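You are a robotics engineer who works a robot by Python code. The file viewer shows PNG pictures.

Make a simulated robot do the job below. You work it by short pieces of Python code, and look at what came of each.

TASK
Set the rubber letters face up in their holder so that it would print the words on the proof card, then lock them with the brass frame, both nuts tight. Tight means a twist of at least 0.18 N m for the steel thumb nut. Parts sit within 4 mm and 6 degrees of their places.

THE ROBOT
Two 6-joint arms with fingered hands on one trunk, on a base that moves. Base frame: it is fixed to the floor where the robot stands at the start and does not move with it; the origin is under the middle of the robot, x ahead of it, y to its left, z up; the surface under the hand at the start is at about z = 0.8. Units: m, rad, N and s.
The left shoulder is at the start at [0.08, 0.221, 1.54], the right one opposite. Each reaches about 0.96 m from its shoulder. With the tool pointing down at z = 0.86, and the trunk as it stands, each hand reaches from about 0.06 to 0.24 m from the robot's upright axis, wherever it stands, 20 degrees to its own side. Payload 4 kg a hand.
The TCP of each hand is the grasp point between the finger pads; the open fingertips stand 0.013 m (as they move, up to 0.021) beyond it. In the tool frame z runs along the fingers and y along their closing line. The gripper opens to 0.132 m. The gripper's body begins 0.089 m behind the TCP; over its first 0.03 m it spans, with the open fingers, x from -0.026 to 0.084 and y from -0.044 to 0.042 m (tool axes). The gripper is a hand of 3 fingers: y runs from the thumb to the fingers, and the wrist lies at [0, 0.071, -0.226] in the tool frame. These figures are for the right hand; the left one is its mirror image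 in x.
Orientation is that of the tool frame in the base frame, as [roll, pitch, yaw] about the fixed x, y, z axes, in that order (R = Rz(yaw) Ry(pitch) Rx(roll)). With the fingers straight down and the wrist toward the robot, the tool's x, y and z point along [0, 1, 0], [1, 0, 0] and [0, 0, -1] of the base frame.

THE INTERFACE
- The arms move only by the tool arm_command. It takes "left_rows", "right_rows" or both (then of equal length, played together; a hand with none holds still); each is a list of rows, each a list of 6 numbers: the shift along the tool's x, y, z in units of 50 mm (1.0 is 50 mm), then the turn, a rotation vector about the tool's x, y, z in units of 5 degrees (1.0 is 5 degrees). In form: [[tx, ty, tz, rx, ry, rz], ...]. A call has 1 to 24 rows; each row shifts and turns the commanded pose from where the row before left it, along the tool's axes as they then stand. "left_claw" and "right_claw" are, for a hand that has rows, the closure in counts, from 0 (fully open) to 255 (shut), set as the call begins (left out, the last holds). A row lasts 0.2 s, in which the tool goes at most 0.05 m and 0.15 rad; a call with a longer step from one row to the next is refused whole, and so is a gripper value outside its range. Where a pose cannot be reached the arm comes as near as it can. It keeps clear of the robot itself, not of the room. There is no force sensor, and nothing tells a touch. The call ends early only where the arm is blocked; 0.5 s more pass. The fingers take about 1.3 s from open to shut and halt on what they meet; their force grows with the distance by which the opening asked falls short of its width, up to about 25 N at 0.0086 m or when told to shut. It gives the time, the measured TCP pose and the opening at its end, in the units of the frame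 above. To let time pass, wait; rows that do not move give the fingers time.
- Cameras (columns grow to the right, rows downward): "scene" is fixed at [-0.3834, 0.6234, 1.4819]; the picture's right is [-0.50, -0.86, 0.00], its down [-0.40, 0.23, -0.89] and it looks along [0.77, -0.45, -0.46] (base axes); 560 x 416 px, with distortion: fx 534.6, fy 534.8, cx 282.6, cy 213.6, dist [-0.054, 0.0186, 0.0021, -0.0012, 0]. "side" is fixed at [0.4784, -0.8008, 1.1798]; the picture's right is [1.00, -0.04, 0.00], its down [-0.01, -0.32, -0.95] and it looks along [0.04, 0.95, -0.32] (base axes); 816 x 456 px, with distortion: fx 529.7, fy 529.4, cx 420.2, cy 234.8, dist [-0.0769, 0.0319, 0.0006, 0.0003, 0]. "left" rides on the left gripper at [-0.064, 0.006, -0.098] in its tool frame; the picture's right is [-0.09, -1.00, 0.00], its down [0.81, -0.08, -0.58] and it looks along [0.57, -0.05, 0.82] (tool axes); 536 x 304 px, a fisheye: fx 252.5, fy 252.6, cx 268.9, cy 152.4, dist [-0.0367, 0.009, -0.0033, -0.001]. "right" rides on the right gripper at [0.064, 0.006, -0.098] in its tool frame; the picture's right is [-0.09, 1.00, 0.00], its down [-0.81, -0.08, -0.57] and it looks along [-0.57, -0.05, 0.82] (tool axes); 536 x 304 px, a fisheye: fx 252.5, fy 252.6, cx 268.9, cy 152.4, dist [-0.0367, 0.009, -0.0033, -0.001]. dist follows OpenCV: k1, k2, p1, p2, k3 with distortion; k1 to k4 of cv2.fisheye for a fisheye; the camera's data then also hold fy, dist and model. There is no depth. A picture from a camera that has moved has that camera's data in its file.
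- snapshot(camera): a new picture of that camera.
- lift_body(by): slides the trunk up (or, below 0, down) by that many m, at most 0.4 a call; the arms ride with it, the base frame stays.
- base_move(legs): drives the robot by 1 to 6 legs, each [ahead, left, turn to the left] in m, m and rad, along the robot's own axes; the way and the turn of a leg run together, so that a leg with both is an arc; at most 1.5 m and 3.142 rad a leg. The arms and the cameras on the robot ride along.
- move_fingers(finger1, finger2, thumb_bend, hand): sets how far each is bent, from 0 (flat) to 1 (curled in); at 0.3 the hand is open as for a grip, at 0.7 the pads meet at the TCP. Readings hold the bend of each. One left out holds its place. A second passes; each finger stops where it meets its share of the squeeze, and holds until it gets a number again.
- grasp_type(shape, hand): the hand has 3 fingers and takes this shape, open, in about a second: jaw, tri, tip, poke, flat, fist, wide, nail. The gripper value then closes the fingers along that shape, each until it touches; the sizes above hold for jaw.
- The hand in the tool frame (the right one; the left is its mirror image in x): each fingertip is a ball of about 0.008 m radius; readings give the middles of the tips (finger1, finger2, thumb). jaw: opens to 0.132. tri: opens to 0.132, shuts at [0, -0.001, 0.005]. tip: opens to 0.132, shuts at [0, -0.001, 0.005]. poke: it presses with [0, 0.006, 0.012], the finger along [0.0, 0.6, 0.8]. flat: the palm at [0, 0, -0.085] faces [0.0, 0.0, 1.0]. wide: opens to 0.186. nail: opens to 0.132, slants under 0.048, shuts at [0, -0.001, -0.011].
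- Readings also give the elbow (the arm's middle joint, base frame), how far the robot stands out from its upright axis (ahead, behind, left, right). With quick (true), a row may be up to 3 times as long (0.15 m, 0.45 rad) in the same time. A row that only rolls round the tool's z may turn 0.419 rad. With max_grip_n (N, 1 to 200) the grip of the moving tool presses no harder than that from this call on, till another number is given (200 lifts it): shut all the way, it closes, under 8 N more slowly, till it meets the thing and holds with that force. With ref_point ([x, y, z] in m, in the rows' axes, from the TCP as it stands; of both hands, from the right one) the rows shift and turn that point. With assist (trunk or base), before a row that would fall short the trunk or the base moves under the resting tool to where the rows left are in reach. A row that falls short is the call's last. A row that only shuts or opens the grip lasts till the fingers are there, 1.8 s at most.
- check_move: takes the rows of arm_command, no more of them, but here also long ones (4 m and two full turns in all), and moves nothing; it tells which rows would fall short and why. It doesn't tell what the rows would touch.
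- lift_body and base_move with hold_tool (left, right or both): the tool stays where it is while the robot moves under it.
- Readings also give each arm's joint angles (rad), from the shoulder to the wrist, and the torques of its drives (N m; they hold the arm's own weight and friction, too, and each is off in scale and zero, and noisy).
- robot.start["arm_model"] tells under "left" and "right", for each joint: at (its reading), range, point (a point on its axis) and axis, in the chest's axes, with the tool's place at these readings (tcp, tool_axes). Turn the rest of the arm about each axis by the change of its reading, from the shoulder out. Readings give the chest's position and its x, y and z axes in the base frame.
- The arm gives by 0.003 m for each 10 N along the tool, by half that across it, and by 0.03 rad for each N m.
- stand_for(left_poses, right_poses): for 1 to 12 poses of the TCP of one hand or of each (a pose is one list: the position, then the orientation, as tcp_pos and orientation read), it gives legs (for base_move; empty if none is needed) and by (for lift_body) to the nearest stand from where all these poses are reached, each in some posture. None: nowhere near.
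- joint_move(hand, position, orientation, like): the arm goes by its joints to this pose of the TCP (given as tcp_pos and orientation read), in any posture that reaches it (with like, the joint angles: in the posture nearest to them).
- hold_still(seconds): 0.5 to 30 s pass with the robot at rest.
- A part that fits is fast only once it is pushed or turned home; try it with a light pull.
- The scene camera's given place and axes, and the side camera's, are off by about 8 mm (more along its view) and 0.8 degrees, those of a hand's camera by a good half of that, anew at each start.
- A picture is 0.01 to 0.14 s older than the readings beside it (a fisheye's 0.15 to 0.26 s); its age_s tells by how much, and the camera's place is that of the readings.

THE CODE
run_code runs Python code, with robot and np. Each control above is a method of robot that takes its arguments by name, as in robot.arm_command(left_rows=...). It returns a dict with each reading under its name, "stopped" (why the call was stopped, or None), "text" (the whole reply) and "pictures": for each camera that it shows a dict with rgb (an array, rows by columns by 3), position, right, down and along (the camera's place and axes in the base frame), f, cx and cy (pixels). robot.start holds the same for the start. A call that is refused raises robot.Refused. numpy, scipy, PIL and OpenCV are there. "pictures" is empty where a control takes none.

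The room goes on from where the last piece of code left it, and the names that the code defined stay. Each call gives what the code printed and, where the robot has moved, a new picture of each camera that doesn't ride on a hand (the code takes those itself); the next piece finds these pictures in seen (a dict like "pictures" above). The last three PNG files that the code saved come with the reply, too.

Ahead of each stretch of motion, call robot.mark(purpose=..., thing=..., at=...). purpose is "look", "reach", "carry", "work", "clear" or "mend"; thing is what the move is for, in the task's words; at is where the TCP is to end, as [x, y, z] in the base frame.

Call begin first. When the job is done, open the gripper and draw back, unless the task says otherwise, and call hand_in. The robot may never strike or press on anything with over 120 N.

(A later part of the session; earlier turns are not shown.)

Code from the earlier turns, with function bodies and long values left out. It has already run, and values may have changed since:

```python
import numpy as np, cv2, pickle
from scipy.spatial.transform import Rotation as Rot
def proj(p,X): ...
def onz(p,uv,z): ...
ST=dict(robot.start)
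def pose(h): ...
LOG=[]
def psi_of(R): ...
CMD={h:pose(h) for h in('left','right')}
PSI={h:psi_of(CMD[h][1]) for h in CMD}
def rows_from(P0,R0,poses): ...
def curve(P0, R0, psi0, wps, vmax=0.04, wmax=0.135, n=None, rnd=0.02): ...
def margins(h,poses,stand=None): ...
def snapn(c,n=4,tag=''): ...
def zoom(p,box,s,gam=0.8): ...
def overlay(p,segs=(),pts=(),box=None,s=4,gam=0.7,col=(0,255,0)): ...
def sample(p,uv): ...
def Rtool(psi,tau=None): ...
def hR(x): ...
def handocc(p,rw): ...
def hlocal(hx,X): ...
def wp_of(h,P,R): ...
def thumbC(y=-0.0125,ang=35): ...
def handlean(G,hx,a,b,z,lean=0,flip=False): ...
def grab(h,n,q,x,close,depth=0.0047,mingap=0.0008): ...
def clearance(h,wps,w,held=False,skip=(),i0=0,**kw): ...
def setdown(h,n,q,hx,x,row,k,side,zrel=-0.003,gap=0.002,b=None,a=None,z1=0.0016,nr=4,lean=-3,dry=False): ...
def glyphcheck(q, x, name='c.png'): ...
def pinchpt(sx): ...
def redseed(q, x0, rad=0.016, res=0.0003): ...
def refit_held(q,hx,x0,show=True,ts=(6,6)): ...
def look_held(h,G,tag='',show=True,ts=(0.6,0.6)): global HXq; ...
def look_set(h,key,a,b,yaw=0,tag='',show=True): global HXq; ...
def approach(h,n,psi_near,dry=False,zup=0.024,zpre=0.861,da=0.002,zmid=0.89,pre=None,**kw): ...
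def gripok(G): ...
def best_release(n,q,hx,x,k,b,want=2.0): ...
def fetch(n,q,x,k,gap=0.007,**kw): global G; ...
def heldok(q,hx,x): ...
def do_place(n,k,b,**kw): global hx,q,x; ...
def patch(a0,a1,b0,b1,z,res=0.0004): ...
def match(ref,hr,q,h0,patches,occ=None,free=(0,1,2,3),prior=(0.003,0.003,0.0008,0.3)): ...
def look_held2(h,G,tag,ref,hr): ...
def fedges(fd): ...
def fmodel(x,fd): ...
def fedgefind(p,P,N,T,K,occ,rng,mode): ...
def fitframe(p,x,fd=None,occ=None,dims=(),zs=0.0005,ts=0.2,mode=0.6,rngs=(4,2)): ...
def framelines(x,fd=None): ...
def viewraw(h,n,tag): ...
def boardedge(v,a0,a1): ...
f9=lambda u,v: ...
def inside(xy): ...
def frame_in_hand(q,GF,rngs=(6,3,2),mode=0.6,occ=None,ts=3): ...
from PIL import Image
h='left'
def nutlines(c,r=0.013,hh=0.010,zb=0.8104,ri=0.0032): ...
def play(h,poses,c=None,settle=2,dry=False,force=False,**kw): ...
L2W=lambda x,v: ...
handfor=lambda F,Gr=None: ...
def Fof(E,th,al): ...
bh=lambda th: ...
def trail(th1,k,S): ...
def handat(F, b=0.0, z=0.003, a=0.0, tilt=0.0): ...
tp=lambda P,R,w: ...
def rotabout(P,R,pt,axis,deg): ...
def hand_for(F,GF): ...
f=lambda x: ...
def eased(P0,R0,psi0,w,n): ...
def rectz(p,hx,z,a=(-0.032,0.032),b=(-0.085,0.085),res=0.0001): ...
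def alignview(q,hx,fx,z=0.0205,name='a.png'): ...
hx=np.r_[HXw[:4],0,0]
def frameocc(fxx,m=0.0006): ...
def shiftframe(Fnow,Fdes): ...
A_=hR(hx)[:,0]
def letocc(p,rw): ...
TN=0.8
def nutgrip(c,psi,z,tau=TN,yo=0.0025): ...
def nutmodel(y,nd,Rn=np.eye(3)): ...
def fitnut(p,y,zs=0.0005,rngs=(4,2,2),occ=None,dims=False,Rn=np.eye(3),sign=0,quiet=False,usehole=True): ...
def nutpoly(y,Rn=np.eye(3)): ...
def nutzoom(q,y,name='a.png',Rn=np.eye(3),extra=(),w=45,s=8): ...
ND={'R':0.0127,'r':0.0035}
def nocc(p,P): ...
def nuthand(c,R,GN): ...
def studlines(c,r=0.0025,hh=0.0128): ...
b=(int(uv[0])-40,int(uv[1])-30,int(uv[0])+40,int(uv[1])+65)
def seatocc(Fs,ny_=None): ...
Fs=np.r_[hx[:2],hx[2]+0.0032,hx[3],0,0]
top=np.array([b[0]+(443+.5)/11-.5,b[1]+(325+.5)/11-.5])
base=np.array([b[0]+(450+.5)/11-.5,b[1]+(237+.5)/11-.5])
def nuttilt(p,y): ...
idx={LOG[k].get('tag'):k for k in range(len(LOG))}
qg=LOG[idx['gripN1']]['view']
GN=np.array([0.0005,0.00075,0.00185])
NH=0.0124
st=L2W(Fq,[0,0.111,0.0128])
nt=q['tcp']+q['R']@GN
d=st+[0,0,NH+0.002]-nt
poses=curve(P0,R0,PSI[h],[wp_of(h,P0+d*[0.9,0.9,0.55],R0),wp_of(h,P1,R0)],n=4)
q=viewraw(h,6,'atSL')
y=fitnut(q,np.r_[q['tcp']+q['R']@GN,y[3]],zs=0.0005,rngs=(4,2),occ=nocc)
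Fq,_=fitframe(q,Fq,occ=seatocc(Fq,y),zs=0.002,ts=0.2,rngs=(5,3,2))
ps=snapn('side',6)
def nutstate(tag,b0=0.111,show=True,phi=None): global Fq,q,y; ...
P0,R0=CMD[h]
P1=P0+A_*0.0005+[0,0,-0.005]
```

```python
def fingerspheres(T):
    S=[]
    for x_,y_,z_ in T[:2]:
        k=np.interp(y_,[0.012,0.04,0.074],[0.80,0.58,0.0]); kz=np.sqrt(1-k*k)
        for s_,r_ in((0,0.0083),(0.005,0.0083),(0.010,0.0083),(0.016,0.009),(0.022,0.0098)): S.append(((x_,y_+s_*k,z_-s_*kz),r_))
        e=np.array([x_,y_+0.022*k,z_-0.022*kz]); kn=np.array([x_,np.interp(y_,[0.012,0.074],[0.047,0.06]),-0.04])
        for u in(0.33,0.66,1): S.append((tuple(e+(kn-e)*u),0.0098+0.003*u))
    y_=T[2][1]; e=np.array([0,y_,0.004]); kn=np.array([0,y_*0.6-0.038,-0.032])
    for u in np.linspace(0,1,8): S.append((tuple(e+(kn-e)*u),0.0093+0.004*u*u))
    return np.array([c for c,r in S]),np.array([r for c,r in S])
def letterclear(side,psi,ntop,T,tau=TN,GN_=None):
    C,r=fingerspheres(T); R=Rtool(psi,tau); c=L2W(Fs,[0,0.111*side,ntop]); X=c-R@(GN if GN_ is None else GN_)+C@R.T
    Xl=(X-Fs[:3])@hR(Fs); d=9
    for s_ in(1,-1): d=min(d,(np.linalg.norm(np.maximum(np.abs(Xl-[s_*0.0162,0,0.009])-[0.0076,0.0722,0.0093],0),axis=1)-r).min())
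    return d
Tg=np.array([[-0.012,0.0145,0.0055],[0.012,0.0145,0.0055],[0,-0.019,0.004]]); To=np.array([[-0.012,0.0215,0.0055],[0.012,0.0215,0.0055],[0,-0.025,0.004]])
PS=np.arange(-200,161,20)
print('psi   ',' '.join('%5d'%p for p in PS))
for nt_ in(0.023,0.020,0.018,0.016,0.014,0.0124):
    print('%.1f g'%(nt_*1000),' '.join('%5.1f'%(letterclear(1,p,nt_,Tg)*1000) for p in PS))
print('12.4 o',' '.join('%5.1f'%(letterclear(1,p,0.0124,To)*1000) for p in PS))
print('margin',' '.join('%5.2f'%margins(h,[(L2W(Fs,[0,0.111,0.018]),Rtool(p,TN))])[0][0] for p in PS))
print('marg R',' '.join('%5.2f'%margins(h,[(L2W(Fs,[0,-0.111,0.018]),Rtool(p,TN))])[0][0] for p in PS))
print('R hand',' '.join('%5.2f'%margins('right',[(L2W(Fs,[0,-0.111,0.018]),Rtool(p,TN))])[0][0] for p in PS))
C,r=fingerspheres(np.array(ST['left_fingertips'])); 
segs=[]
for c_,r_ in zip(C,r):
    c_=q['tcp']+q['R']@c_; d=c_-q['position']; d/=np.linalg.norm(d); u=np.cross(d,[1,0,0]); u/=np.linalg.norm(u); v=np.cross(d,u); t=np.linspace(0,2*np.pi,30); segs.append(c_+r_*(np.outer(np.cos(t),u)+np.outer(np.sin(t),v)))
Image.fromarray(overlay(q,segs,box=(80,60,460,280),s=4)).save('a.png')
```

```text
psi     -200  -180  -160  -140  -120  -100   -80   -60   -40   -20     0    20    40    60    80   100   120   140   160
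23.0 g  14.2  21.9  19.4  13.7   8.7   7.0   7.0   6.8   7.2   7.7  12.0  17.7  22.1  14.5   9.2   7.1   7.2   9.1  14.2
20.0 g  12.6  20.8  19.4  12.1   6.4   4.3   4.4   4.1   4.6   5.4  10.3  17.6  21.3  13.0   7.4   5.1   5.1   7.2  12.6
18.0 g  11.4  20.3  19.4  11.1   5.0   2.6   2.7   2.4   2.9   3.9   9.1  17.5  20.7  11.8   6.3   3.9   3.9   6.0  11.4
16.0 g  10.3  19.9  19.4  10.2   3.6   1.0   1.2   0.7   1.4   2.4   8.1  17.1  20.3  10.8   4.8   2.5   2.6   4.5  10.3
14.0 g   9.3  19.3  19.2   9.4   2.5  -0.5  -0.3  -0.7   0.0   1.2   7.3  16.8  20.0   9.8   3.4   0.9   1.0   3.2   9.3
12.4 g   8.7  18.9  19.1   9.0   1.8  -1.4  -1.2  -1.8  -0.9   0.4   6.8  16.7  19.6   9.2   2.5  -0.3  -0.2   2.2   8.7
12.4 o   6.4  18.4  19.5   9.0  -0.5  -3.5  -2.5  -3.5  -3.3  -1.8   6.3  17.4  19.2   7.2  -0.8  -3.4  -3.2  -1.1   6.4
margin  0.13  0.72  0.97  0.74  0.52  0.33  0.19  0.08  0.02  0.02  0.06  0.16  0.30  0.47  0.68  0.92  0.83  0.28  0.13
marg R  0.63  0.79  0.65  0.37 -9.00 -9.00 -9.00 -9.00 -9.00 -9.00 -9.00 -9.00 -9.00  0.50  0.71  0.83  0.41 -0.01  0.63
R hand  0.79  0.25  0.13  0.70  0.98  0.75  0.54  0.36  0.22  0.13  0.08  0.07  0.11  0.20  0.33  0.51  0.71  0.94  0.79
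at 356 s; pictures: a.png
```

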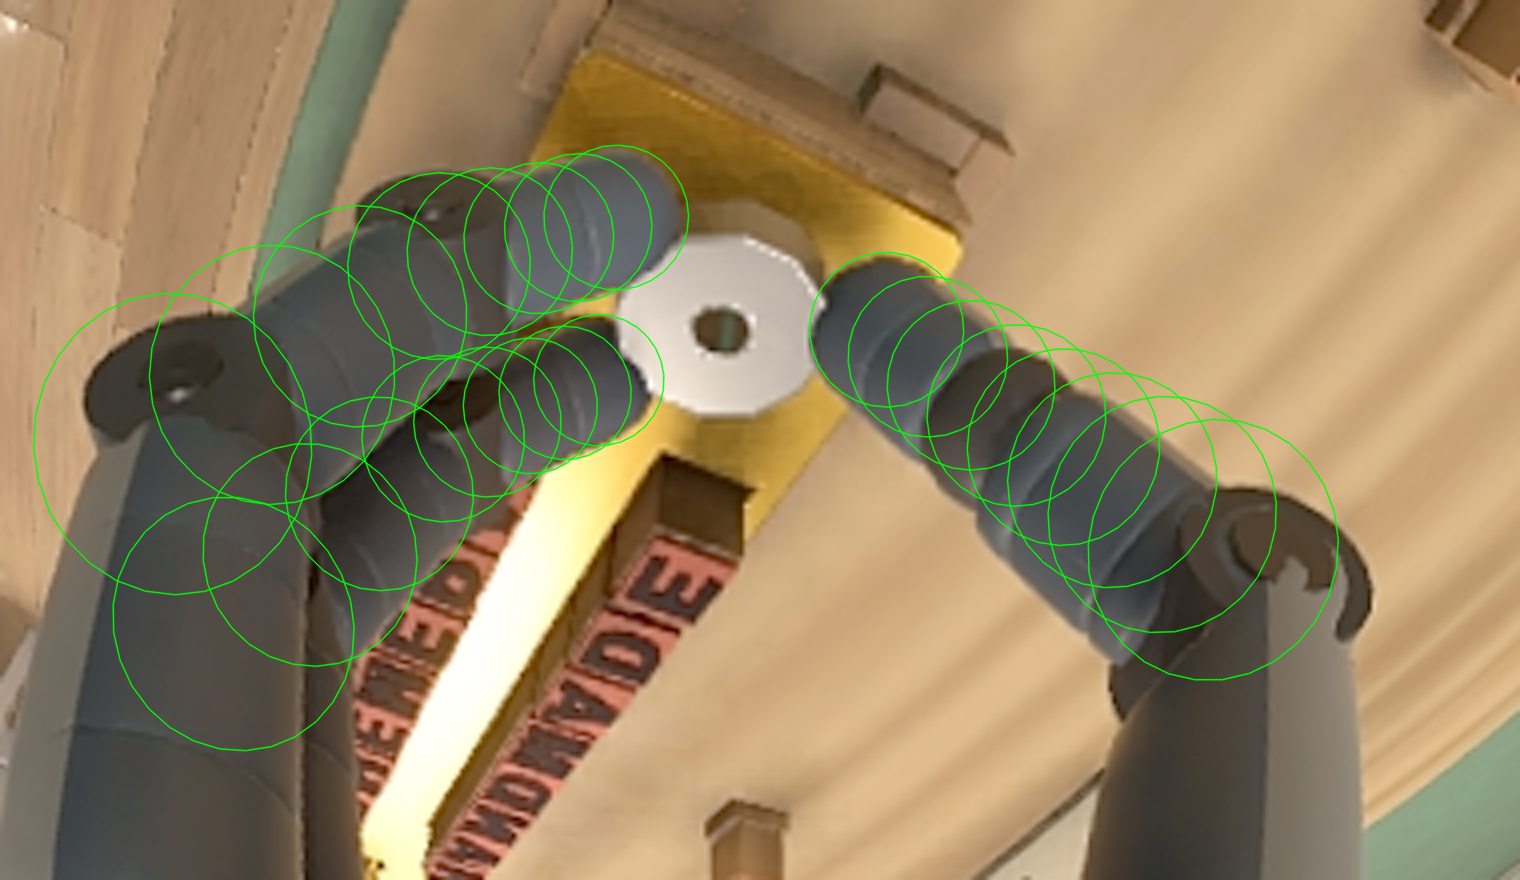

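```python
P0,R0=CMD[h]; P1=P0+[0,0,-0.004]
robot.mark(purpose='carry',thing='steel thumb nut',at=[float(v) for v in P1])
play(h,[(P0+[0,0,-0.002],R0),(P1,R0)],settle=3)
nutstate('onSL2');
```

```text
left t 356.8 at [0.4324 0.1209 0.8612] err mm [ 3.4 -2.  -1.5] deg [0.14 0.03 0.02] w 0.0186 cz 1.578
nut [0.4323 0.12   0.8592] phi 6.0 R 12.70 r 3.26 n 55 rms 0.18
frame [ 0.4735  0.0166  0.8414 21.7467 -0.1296 -0.0118] {} {np.str_('in'): 0, np.str_('wo'): 0, np.str_('out'): 10, np.str_('end'): 6, np.str_('oend'): 11} rms 0.07
in hand [0.56 0.73 2.01] phi-psi 20.9 nut in frame [-0.   0.3 18. ] tq [1.79, 7.92, 0.04, 8.52, -0.81, -0.27, -0.42] [[-0.0113, 0.0138, 0.0055], [0.0119, 0.0156, 0.0057], [0.0005, -0.019, 0.0033]]
at 357 s; pictures: scene, side, a.png
```

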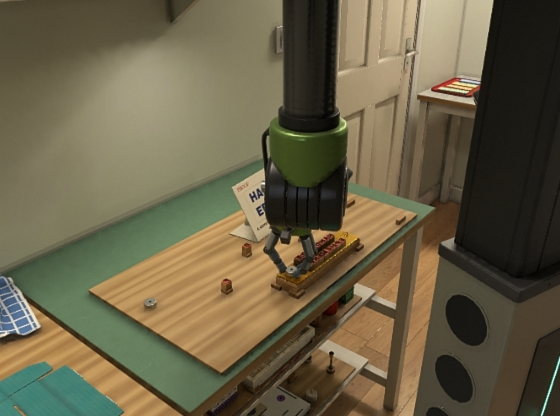

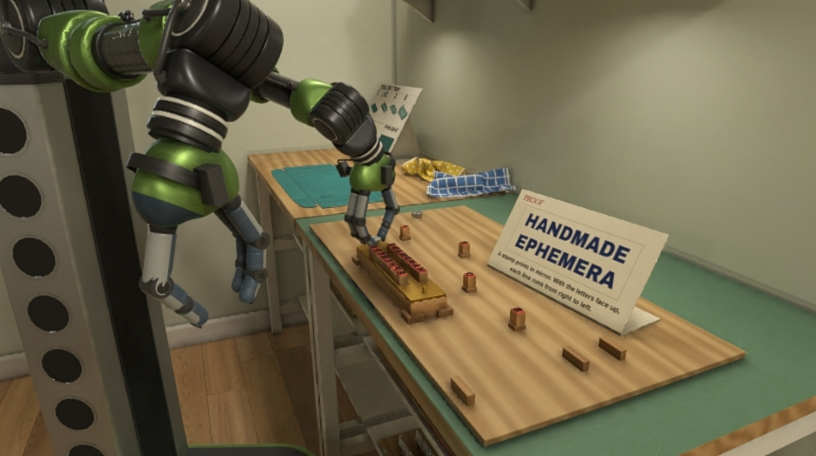

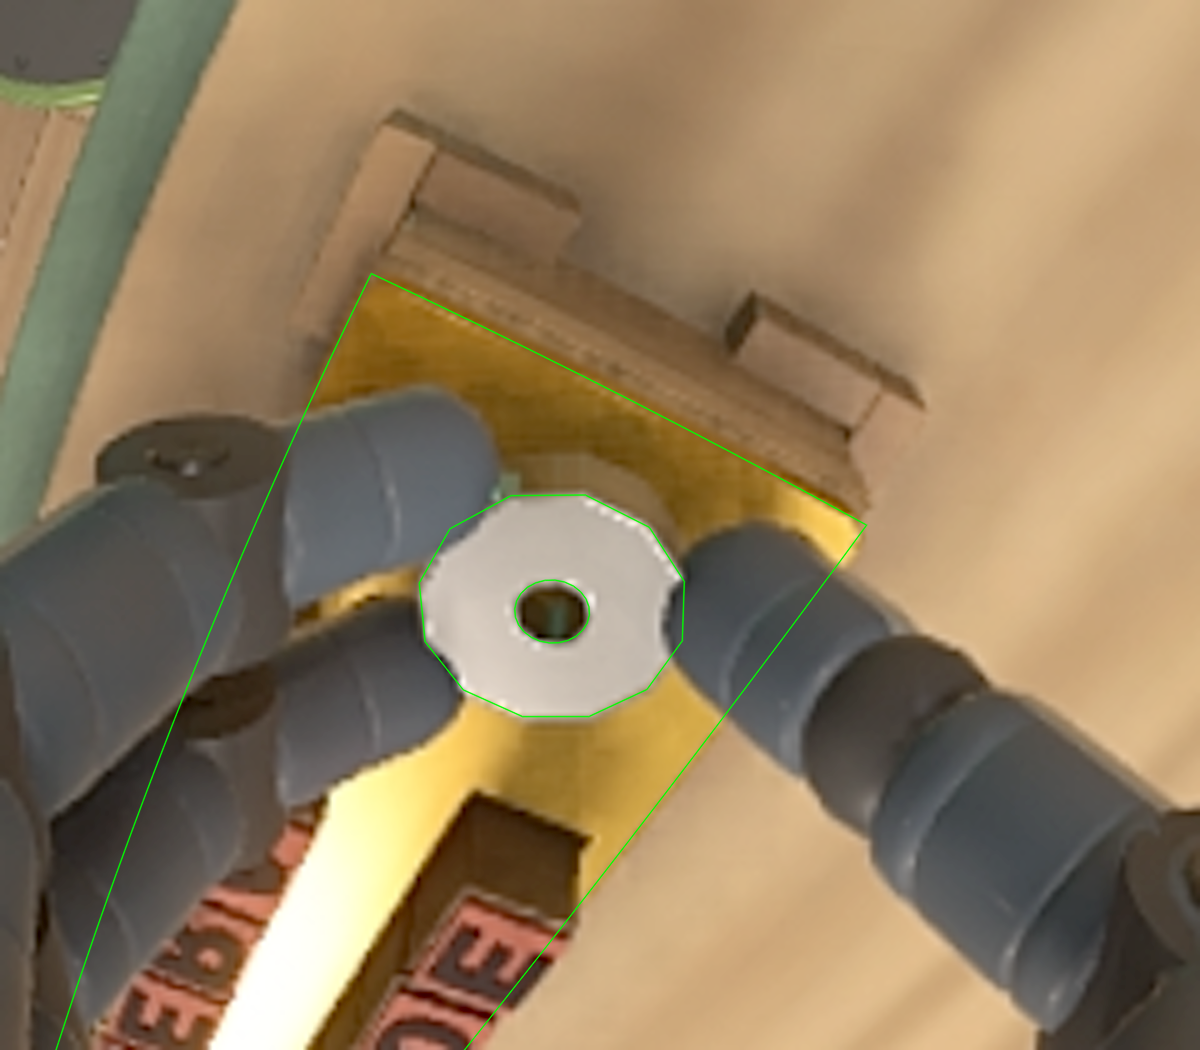

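```python
P0,R0=CMD[h]; P1=P0+[0,0,-0.0035]
robot.mark(purpose='carry',thing='steel thumb nut',at=[float(v) for v in P1])
play(h,[(P0+[0,0,-0.002],R0),(P1,R0)],settle=3)
nutstate('onSL3');
```

```text
left t 357.9 at [0.4312 0.1207 0.8612] err mm [ 2.2 -2.2  2. ] deg [ 0.22 -0.06  0.02] w 0.0179 cz 1.5781
nut [0.4312 0.1202 0.8606] phi 10.2 R 12.70 r 3.42 n 57 rms 0.23
frame [ 0.4731  0.0166  0.8421 21.8283 -0.1448 -0.0091] {} {np.str_('in'): 35, np.str_('wo'): 0, np.str_('out'): 11, np.str_('end'): 6, np.str_('oend'): 9} rms 0.09
in hand [0.35 0.36 0.61] phi-psi 25.2 nut in frame [-0.4  0.7 18.8] tq [1.09, 6.43, -0.04, 7.11, -0.65, -0.16, -0.29] [[-0.0113, 0.0138, 0.0055], [0.0124, 0.0157, 0.0044], [0.0, -0.0188, 0.0052]]
at 358 s; pictures: scene, side, a.png
```

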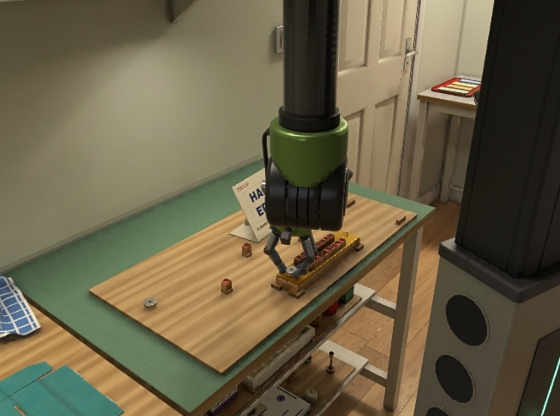

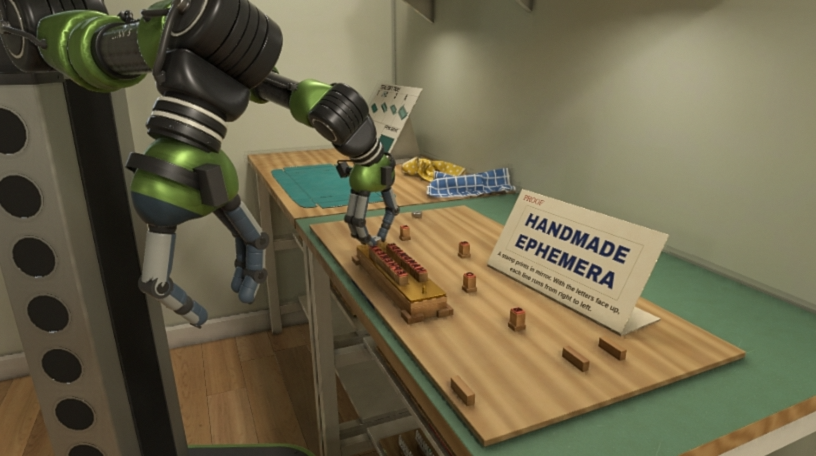

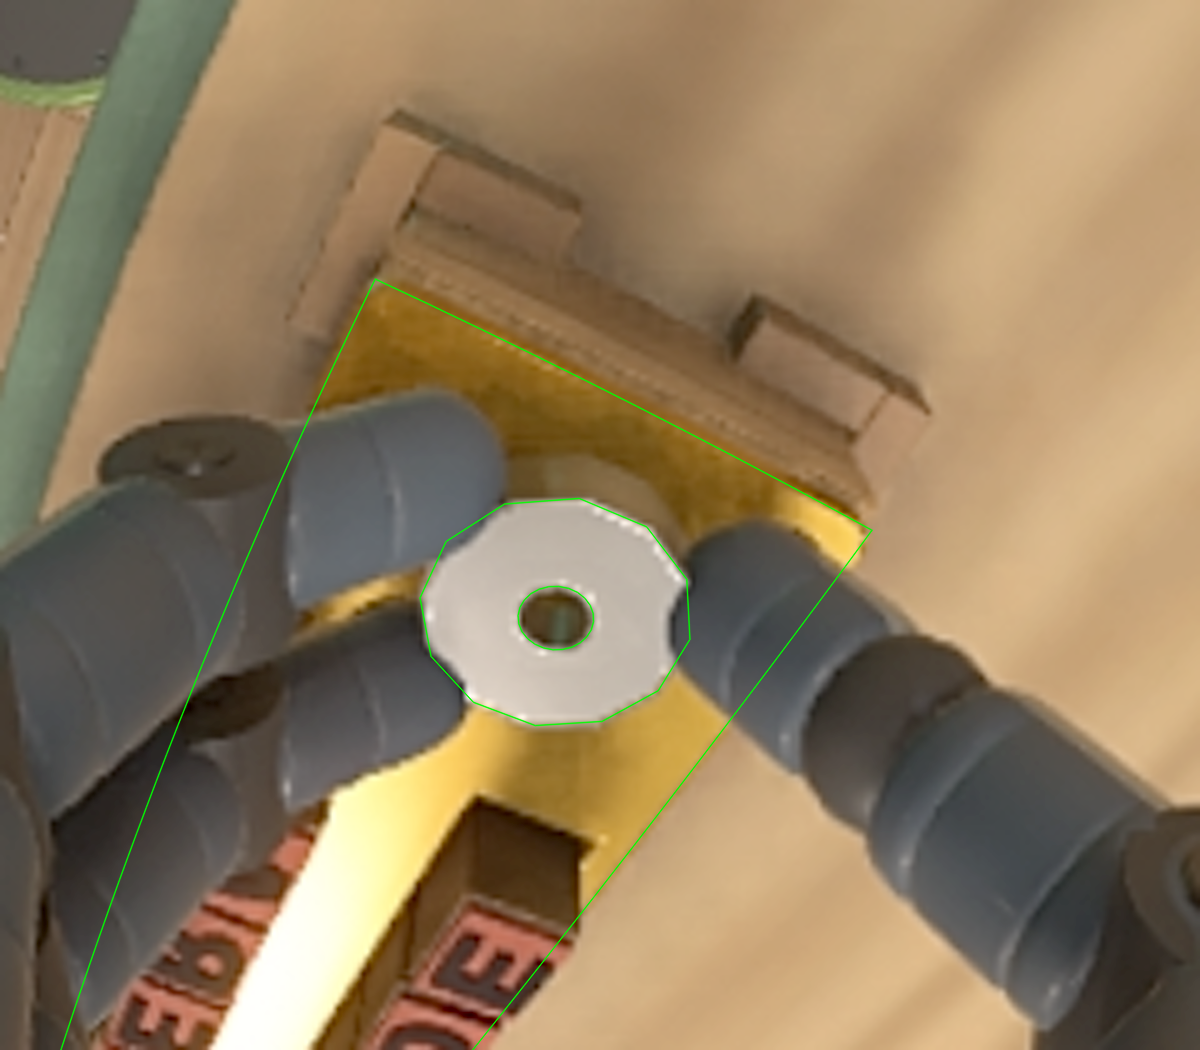

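```python
def turnposes(c,psi0,psi1,z0,z1,G_,step=7.5,tau=TN,ease=True):
    n=max(2,int(np.ceil(abs(psi1-psi0)/step))+(2 if ease else 0)); w=np.ones(n)
    if ease and n>4: w[0]=w[-1]=0.35; w[1]=w[-2]=0.75
    u=np.cumsum(w)/w.sum(); out=[]
    for s_ in u:
        R=Rtool(psi0+(psi1-psi0)*s_,tau); P=np.r_[c[:2],0]-R@G_; P[2]=z0+(z1-z0)*s_; out.append((P,R))
    return out
P0,R0=CMD[h]; GC=np.array([0.0004,0.0006,0.0015])
cN=P0+R0@GC; zc=P0[2]; print(cN)
poses=turnposes(cN,PSI[h],-200,zc,zc,GC)
print(play(h,poses,dry=True))
robot.mark(purpose='work',thing='steel thumb nut',at=[float(v) for v in poses[-1][0]])
play(h,poses,settle=3)
nutstate('turnL1',phi=(y[3]-65)%30);
```

```text
[0.42887498 0.12215925 0.85765985]
left rows 13 least margin 0.123 joint 6 row 10 jump 0.20 end [-0.52 -0.25  0.    1.57 -0.17 -0.65 -2.88] step mm 0.1 deg 7.1
every row is in reach
left t 360.8 at [0.4314 0.1208 0.8595] err mm [ 1.8 -1.5  0.3] deg [-0.    0.16  0.05] w 0.0178 cz 1.5755
nut [0.4312 0.1214 0.8603] phi 1.1 R 12.70 r 3.24 n 59 rms 0.20
frame [ 0.4713  0.0184  0.8424 22.0715 -0.1453 -0.0078] {} {np.str_('in'): 0, np.str_('wo'): 0, np.str_('out'): 7, np.str_('end'): 6, np.str_('oend'): 4} rms 0.06
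in hand [-0.45  0.43 -0.81] phi-psi 21.0 nut in frame [ 1.5 -0.5 18.2] tq [1.57, 5.04, 0.04, 7.28, 0.0, 0.4, -0.43] [[-0.0113, 0.0138, 0.0055], [0.0124, 0.0157, 0.0044], [0.0, -0.0188, 0.0052]]
at 361 s; pictures: scene, side, a.png
```

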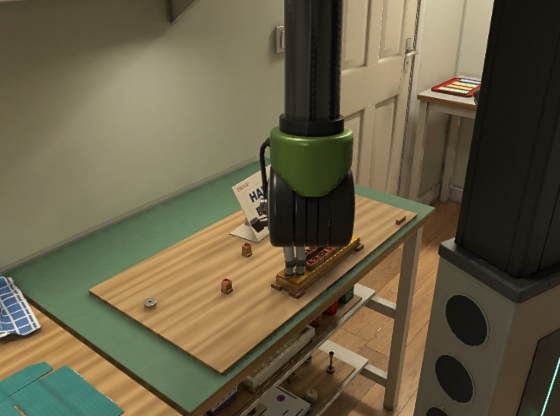

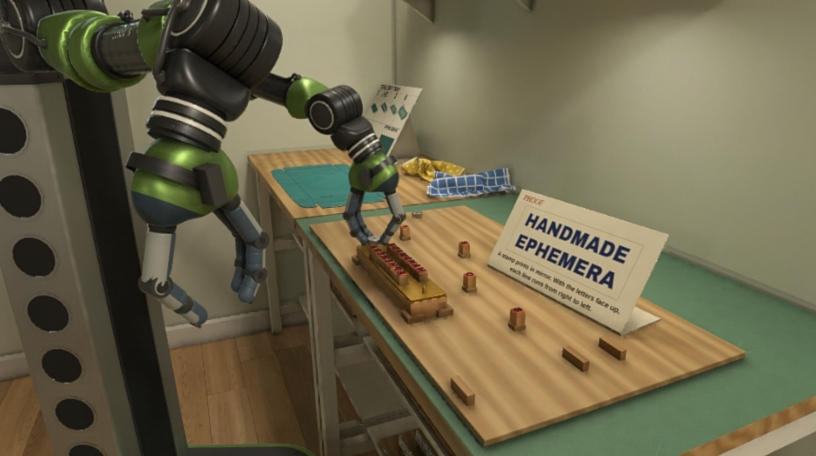

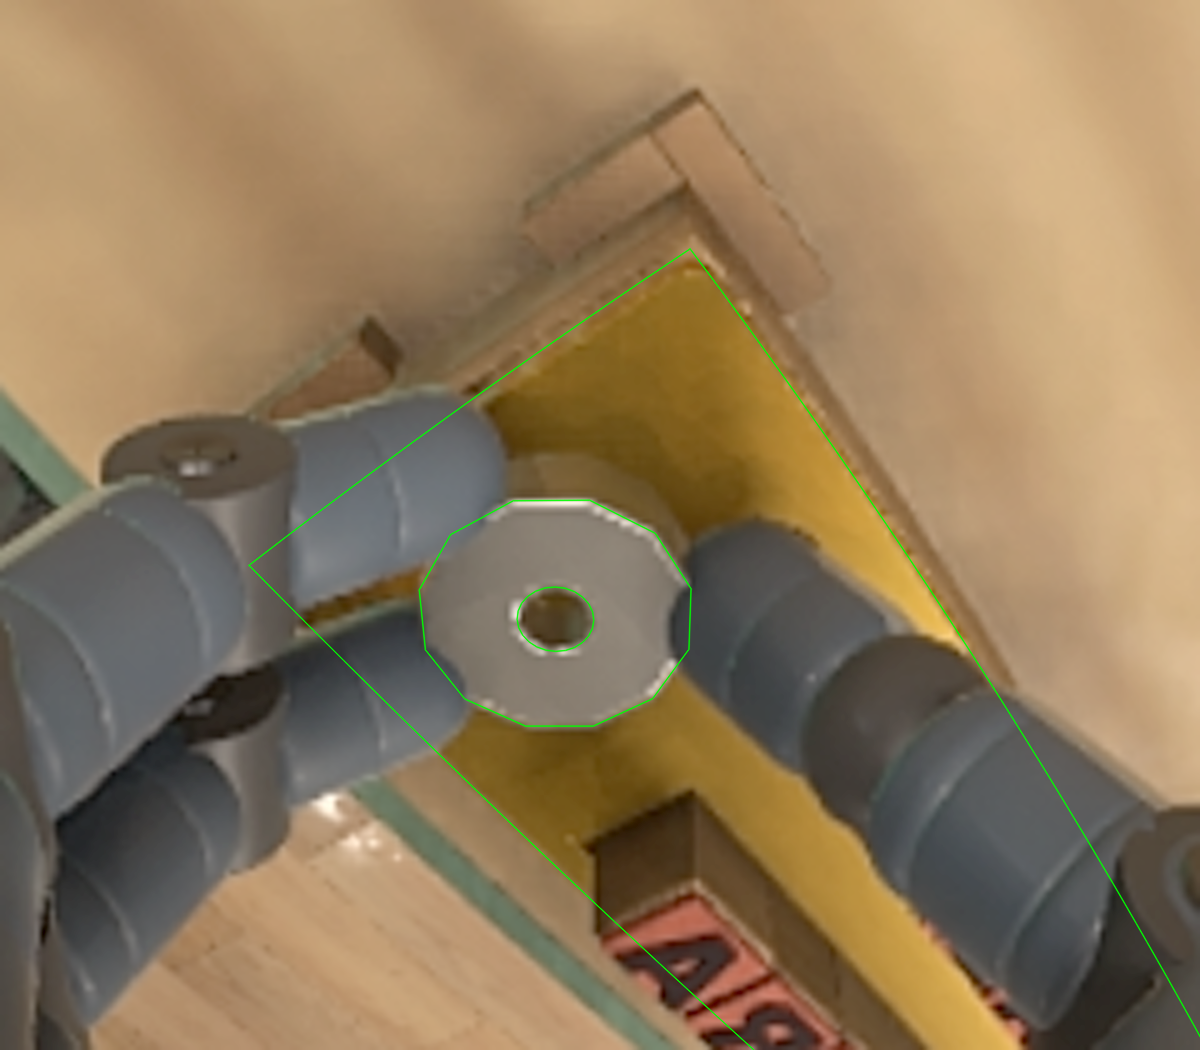

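```python
def backposes(c,psi0,psi1,z0,z1,zup,G_,step=20.,tau=TN):
    n=int(np.ceil(abs(psi1-psi0)/step))+4; t=np.linspace(0,1,n+1)[1:]; w=np.minimum(1,np.minimum(np.arange(n)+0.15,n-0.85-np.arange(n))/3.); u=np.cumsum(w)/w.sum(); out=[]
    for i,s_ in enumerate(u):
        R=Rtool(psi0+(psi1-psi0)*s_,tau); P=np.r_[c[:2],0]-R@G_
        a_=min(1,(i+0.3)/3.); b_=min(1,(n-1-i)/3.); sm=lambda v:v*v*(3-2*v)
        P[2]=(z0+(zup-z0)*sm(a_)) if i<n/2 else (z1+(zup-z1)*sm(b_)); out.append((P,R))
    return out
ZL=0.8617
poses=[CMD[h]]+backposes(cN,PSI[h],138,zc,ZL,ZL+0.016,GC)
rows=rows_from(*CMD[h],poses); print(len(rows),robot.check_move(left_rows=rows[:24])['text'][:300])
m=margins(h,poses); print([round(float(a_[0]),2) for a_ in m]); Q=np.array([a_[2] for a_ in m]); print(np.abs(np.diff(Q,axis=0)).max(0).round(2))
```

```text
22 left hand would fall short: row 11, 12, 13, 14 (row 11: joint 5 at its end (1 is at the shoulder); short by 0.002 m and 0.244 rad; another posture of the arm reaches the last pose; with assist the robot looks for a place from which the rows are in reach)
left fingertips at the last pose, as now bent
[0.12, 0.15, 0.38, 0.73, 0.91, 0.67, 0.46, 0.27, 0.12, 0.02, -0.04, -0.05, -0.01, 0.08, 0.22, 0.39, 0.59, 0.82, 0.89, 0.57, 0.37, 0.35]
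[0.06 0.06 0.   0.06 0.2  0.23 0.38]
at 361 s; pictures: scene, side
```

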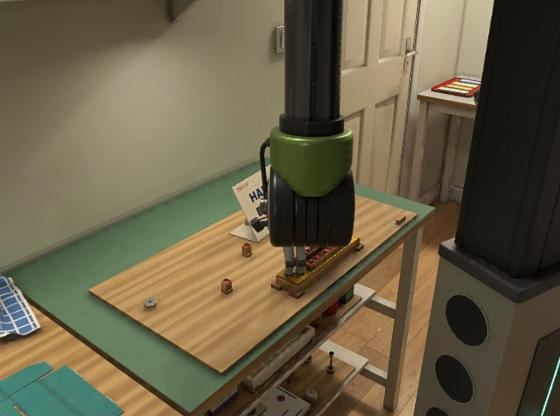

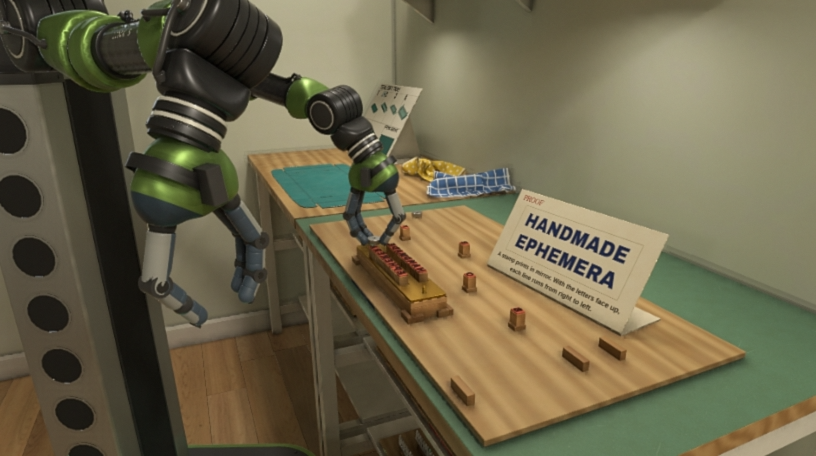

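```python
TN=3.0
def backposes(c,psi0,psi1,z0,z1,zup,G_,step=20.,tau0=None,tau=None,taum=7.):
    tau=TN if tau is None else tau; tau0=tau if tau0 is None else tau0
    n=int(np.ceil(abs(psi1-psi0)/step))+4; w=np.minimum(1,np.minimum(np.arange(n)+0.15,n-0.85-np.arange(n))/3.); u=np.cumsum(w)/w.sum(); out=[]
    for i,s_ in enumerate(u):
        R=Rtool(psi0+(psi1-psi0)*s_,tau0+(tau-tau0)*s_+(taum-tau)*np.sin(np.pi*s_)**2); P=np.r_[c[:2],0]-R@G_
        a_=min(1,(i+0.3)/3.); b_=min(1,(n-1-i)/3.); sm=lambda v:v*v*(3-2*v)
        P[2]=(z0+(zup-z0)*sm(a_)) if i<n/2 else (z1+(zup-z1)*sm(b_)); out.append((P,R))
    return out
poses=[CMD[h]]+backposes(cN,PSI[h],138,zc,ZL,ZL+0.016,GC,tau0=0.8,taum=8)
rows=rows_from(*CMD[h],poses); print(len(rows),robot.check_move(left_rows=rows[:24])['text'][:200], np.linalg.norm(np.array(rows)[:,3:],axis=1).max()*5)
m=margins(h,poses); print([round(float(a_[0]),2) for a_ in m])
m=margins(h,turnposes(cN,138,-200,ZL,ZL-0.002,GC,tau=3)); print([round(float(a_[0]),2) for a_ in m])
print('psi   ',' '.join('%5d'%p for p in PS))
for nt_ in(0.018,0.016,0.014,0.0124):
    print('%.1f g'%(nt_*1000),' '.join('%5.1f'%(letterclear(1,p,nt_,Tg,3,GC)*1000) for p in PS))
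for nt_ in(0.018,0.016,0.0124): print('%.1f o'%(nt_*1000),' '.join('%5.1f'%(letterclear(1,p,nt_,To,3,GC)*1000) for p in PS))
```

```text
22 every row is in reach
left fingertips at the last pose, as now bent (base frame): [[0.429, 0.138, 0.857], [0.412, 0.121, 0.857], [0.445, 0.107, 0.856]] 19.56412216032049
[0.12, 0.15, 0.38, 0.73, 0.9, 0.68, 0.48, 0.32, 0.18, 0.08, 0.03, 0.02, 0.06, 0.15, 0.27, 0.43, 0.61, 0.82, 0.83, 0.52, 0.33, 0.31]
[0.38, 0.53, 0.71, 0.87, 0.97, 0.91, 0.83, 0.75, 0.67, 0.59, 0.52, 0.45, 0.38, 0.32, 0.27, 0.21, 0.17, 0.13, 0.09, 0.07, 0.05, 0.03, 0.02, 0.02, 0.03, 0.05, 0.07, 0.09, 0.13, 0.17, 0.21, 0.27, 0.32, 0.38, 0.45, 0.52, 0.59, 0.67, 0.75, 0.83, 0.91, 0.97, 0.87, 0.72, 0.54, 0.34, 0.17, 0.09]
psi     -200  -180  -160  -140  -120  -100   -80   -60   -40   -20     0    20    40    60    80   100   120   140   160
18.0 g  10.3  19.8  19.3  11.5   5.6   3.4   3.5   3.2   3.7   4.7   9.7  17.7  20.5  10.9   4.9   2.7   2.8   4.6  10.3
16.0 g   9.3  19.3  19.3  10.5   4.2   1.8   1.9   1.6   2.2   3.2   8.7  17.3  20.1   9.9   3.5   1.0   1.2   3.2   9.3
14.0 g   8.4  18.8  19.1   9.7   3.0   0.3   0.4   0.0   0.7   1.9   7.8  17.0  19.6   9.1   2.3  -0.5  -0.3   1.9   8.4
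12.4 g   7.4  18.4  19.0   9.2   2.2  -0.8  -0.6  -1.0  -0.3   1.0   7.2  16.9  19.3   8.3   1.4  -1.6  -1.4   1.1   7.4
18.0 o   8.1  18.9  19.4  10.7   3.9   1.1   1.4   1.0   1.5   2.8   8.7  17.5  19.8   8.8   1.6  -1.4  -1.2   1.2   8.1
16.0 o   7.0  18.5  19.4  10.0   2.6  -0.5  -0.1  -0.7  -0.0   1.5   7.9  17.5  19.4   8.0   0.5  -2.7  -2.4   0.2   7.0
12.4 o   5.5  18.3  19.4   9.1   0.3  -2.7  -2.2  -3.0  -2.2  -0.8   6.8  17.5  19.2   6.5  -2.2  -4.7  -4.3  -2.6   5.5
at 361 s; pictures: scene, side
```

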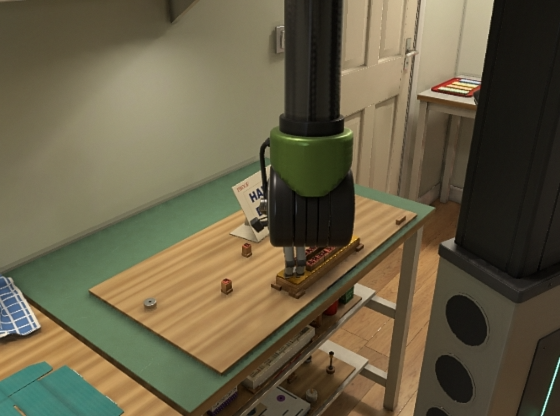

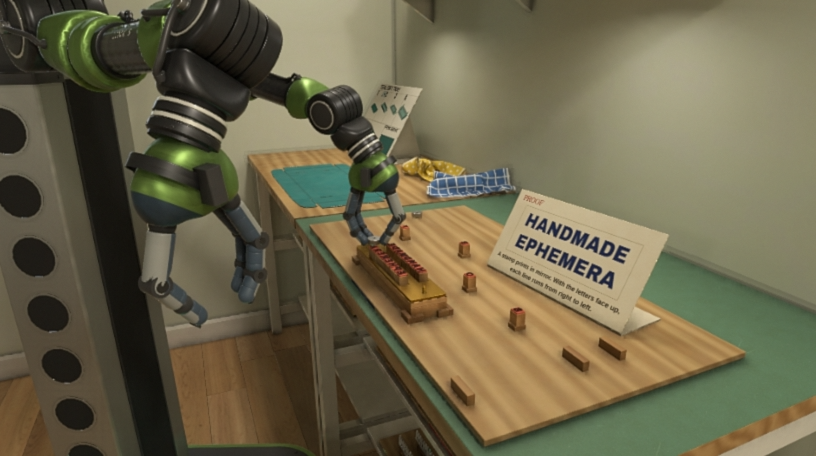

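```python
poses=[CMD[h]]+backposes(cN,PSI[h],143,zc,ZL,ZL+0.016,GC,tau0=0.8,taum=8)
print(play(h,poses,dry=True))
robot.mark(purpose='reach',thing='steel thumb nut',at=[float(v) for v in poses[-1][0]])
play(h,poses,c=194,settle=2,quick=True)
q=viewraw(h,6,'backL1')
y=fitnut(q,np.r_[q['tcp']+q['R']@GC,y[3]],zs=0.002,rngs=(8,4,2),occ=nocc); print(((y[:3]-q['tcp'])@q['R']*1000).round(2),ST['left_fingertips'],ST['left_joint torques'])
Image.fromarray(overlay(q,nutpoly(y),box=(150,20,390,230),s=5)).save('a.png')
```

```text
left rows 25 least margin 0.019 joint 5 row 11 jump 0.36 end [-0.45 -0.23  0.    1.58  0.19 -0.72  2.84] step mm 8.6 deg 18.8
every row is in reach
left rows 25 least margin 0.019 joint 5 row 11 jump 0.36 end [-0.45 -0.23  0.    1.58  0.19 -0.72  2.84] step mm 8.6 deg 18.8
left t 367.0 at [0.4312 0.1208 0.8612] err mm [ 1.5 -1.3 -0.5] deg [-0.06  0.21  0.2 ] w 0.0314 cz 1.5772
nut [0.4322 0.1221 0.8619] phi 3.1 R 12.70 r 3.21 n 84 rms 0.17
[-1.65  0.06 -0.73] [[-0.0121, 0.0237, 0.005], [0.0123, 0.0246, 0.0044], [0.0006, -0.0251, 0.0047]] [1.34, 5.98, 0.7, 8.39, -0.1, 0.31, -0.42]
at 367 s; pictures: scene, side, a.png
```

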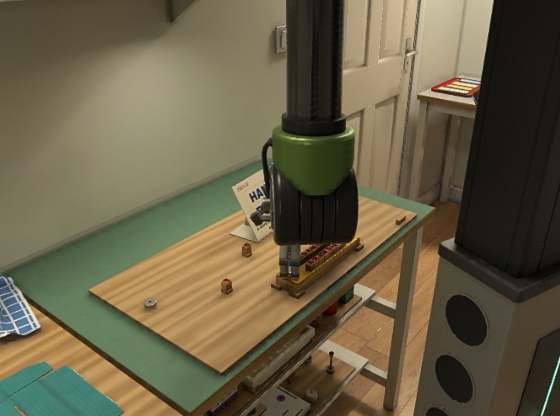

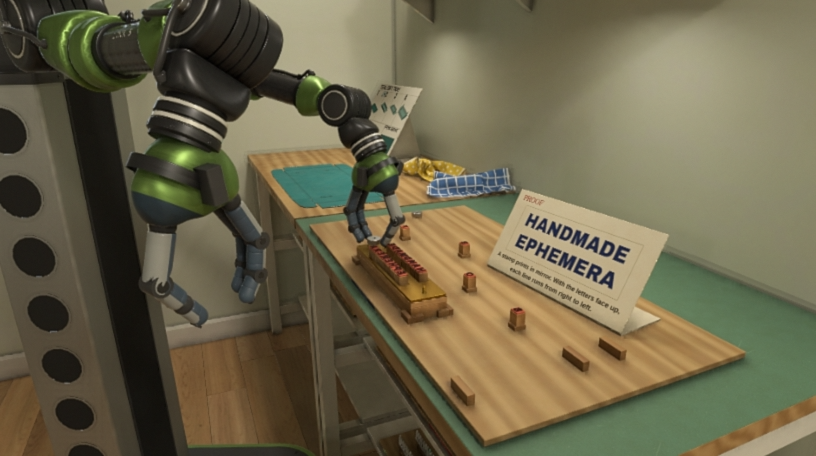

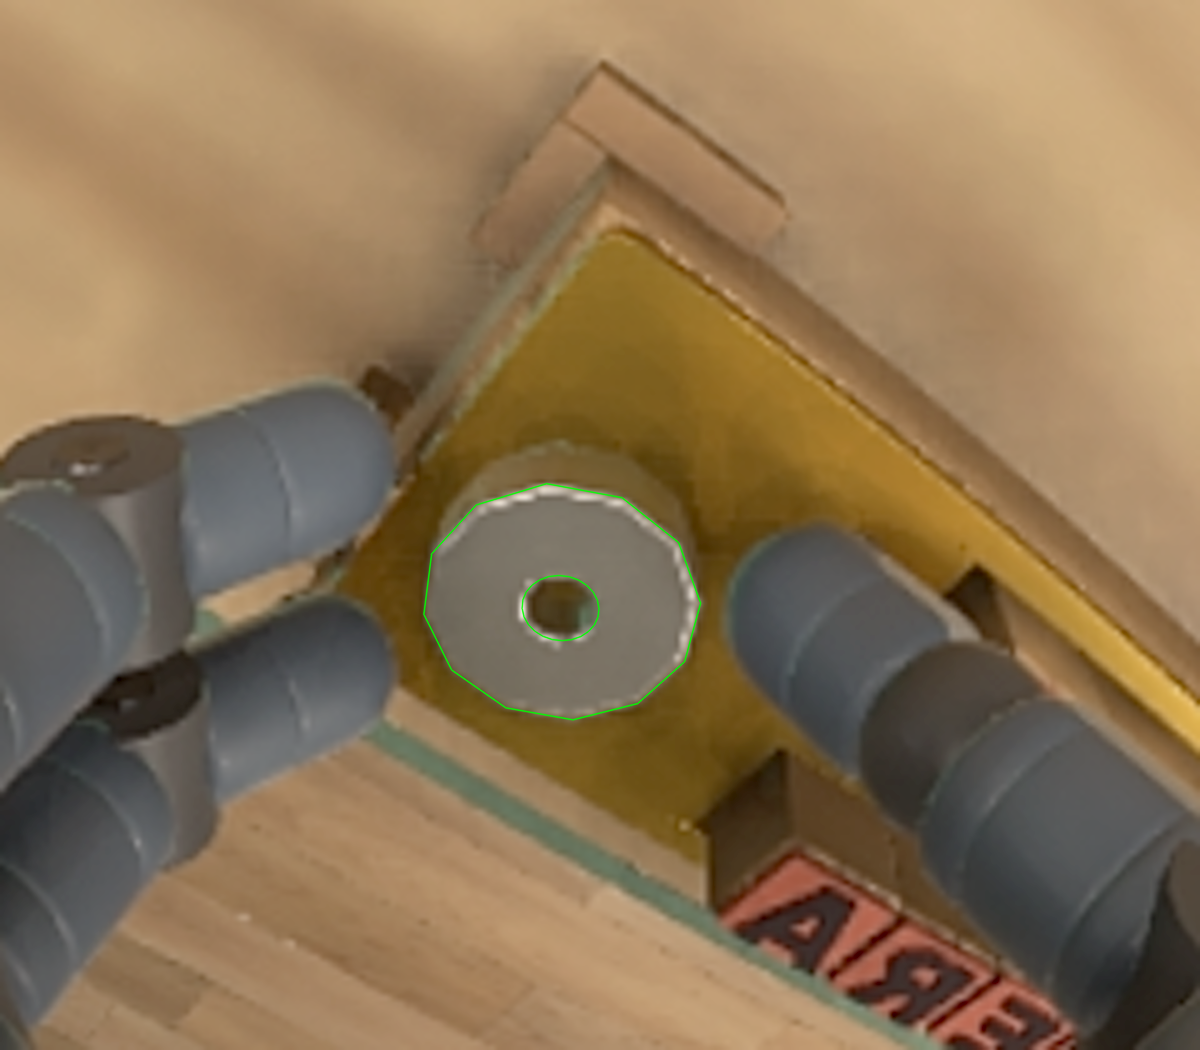

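```python
Pm,Rm=pose(h)
def stroke(c,psi0,psi1,z0,z1,G_,pre=0.001,step=8.3,hold=3):
    ps=turnposes(c,psi0,psi1,z0-pre,z1,G_,step=step,tau=TN)
    for i in range(min(3,len(ps))): ps[i][0][2]+=pre*(1-(i+1)/4)
    return [CMD[h]]*hold+ps
poses=stroke(cN,143,-200,ZL,ZL-0.002,GC)
rows=rows_from(*CMD[h],poses); print(len(rows),np.linalg.norm(np.array(rows)[:,3:],axis=1).max()*5)
big=rows_from(*CMD[h],poses[1::2]); print(robot.check_move(left_rows=big[:24])['text'][:200])
robot.mark(purpose='work',thing='steel thumb nut',at=[float(v) for v in poses[-1][0]])
play(h,poses,c=255,settle=2,max_grip_n=10)
nutstate('turnL2',phi=(y[3]-343)%30);
ps=snapn('side',6); Image.fromarray(zoom(ps,(340,210,410,280),12,0.8)).save('c.png')
```

```text
47 8.127962085308107
every row is in reach
left fingertips at the last pose, as now bent (base frame): [[0.412, 0.139, 0.856], [0.405, 0.116, 0.856], [0.455, 0.113, 0.855]]
left t 378.4 at [0.4306 0.1212 0.8596] err mm [ 1.  -1.1 -0.1] deg [ 0.03 -0.24  0.05] w 0.0178 cz 1.5784
nut [0.431  0.1224 0.8596] phi 3.3 R 12.70 r 3.24 n 55 rms 0.13
frame [ 0.4707  0.0195  0.8431 21.8866 -0.1294 -0.0059] {} {np.str_('in'): 18, np.str_('wo'): 0, np.str_('out'): 9, np.str_('end'): 6, np.str_('oend'): 4} rms 0.08
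in hand [-1.2   0.06 -0.  ] phi-psi 23.2 nut in frame [ 1.4 -0.8 16.8] tq [2.14, 6.87, -0.23, 8.88, -0.39, 0.63, -0.42] [[-0.012, 0.0144, 0.0051], [0.0112, 0.0139, 0.0047], [-0.0009, -0.0187, 0.0041]]
at 378 s; pictures: scene, side, a.png, c.png
```

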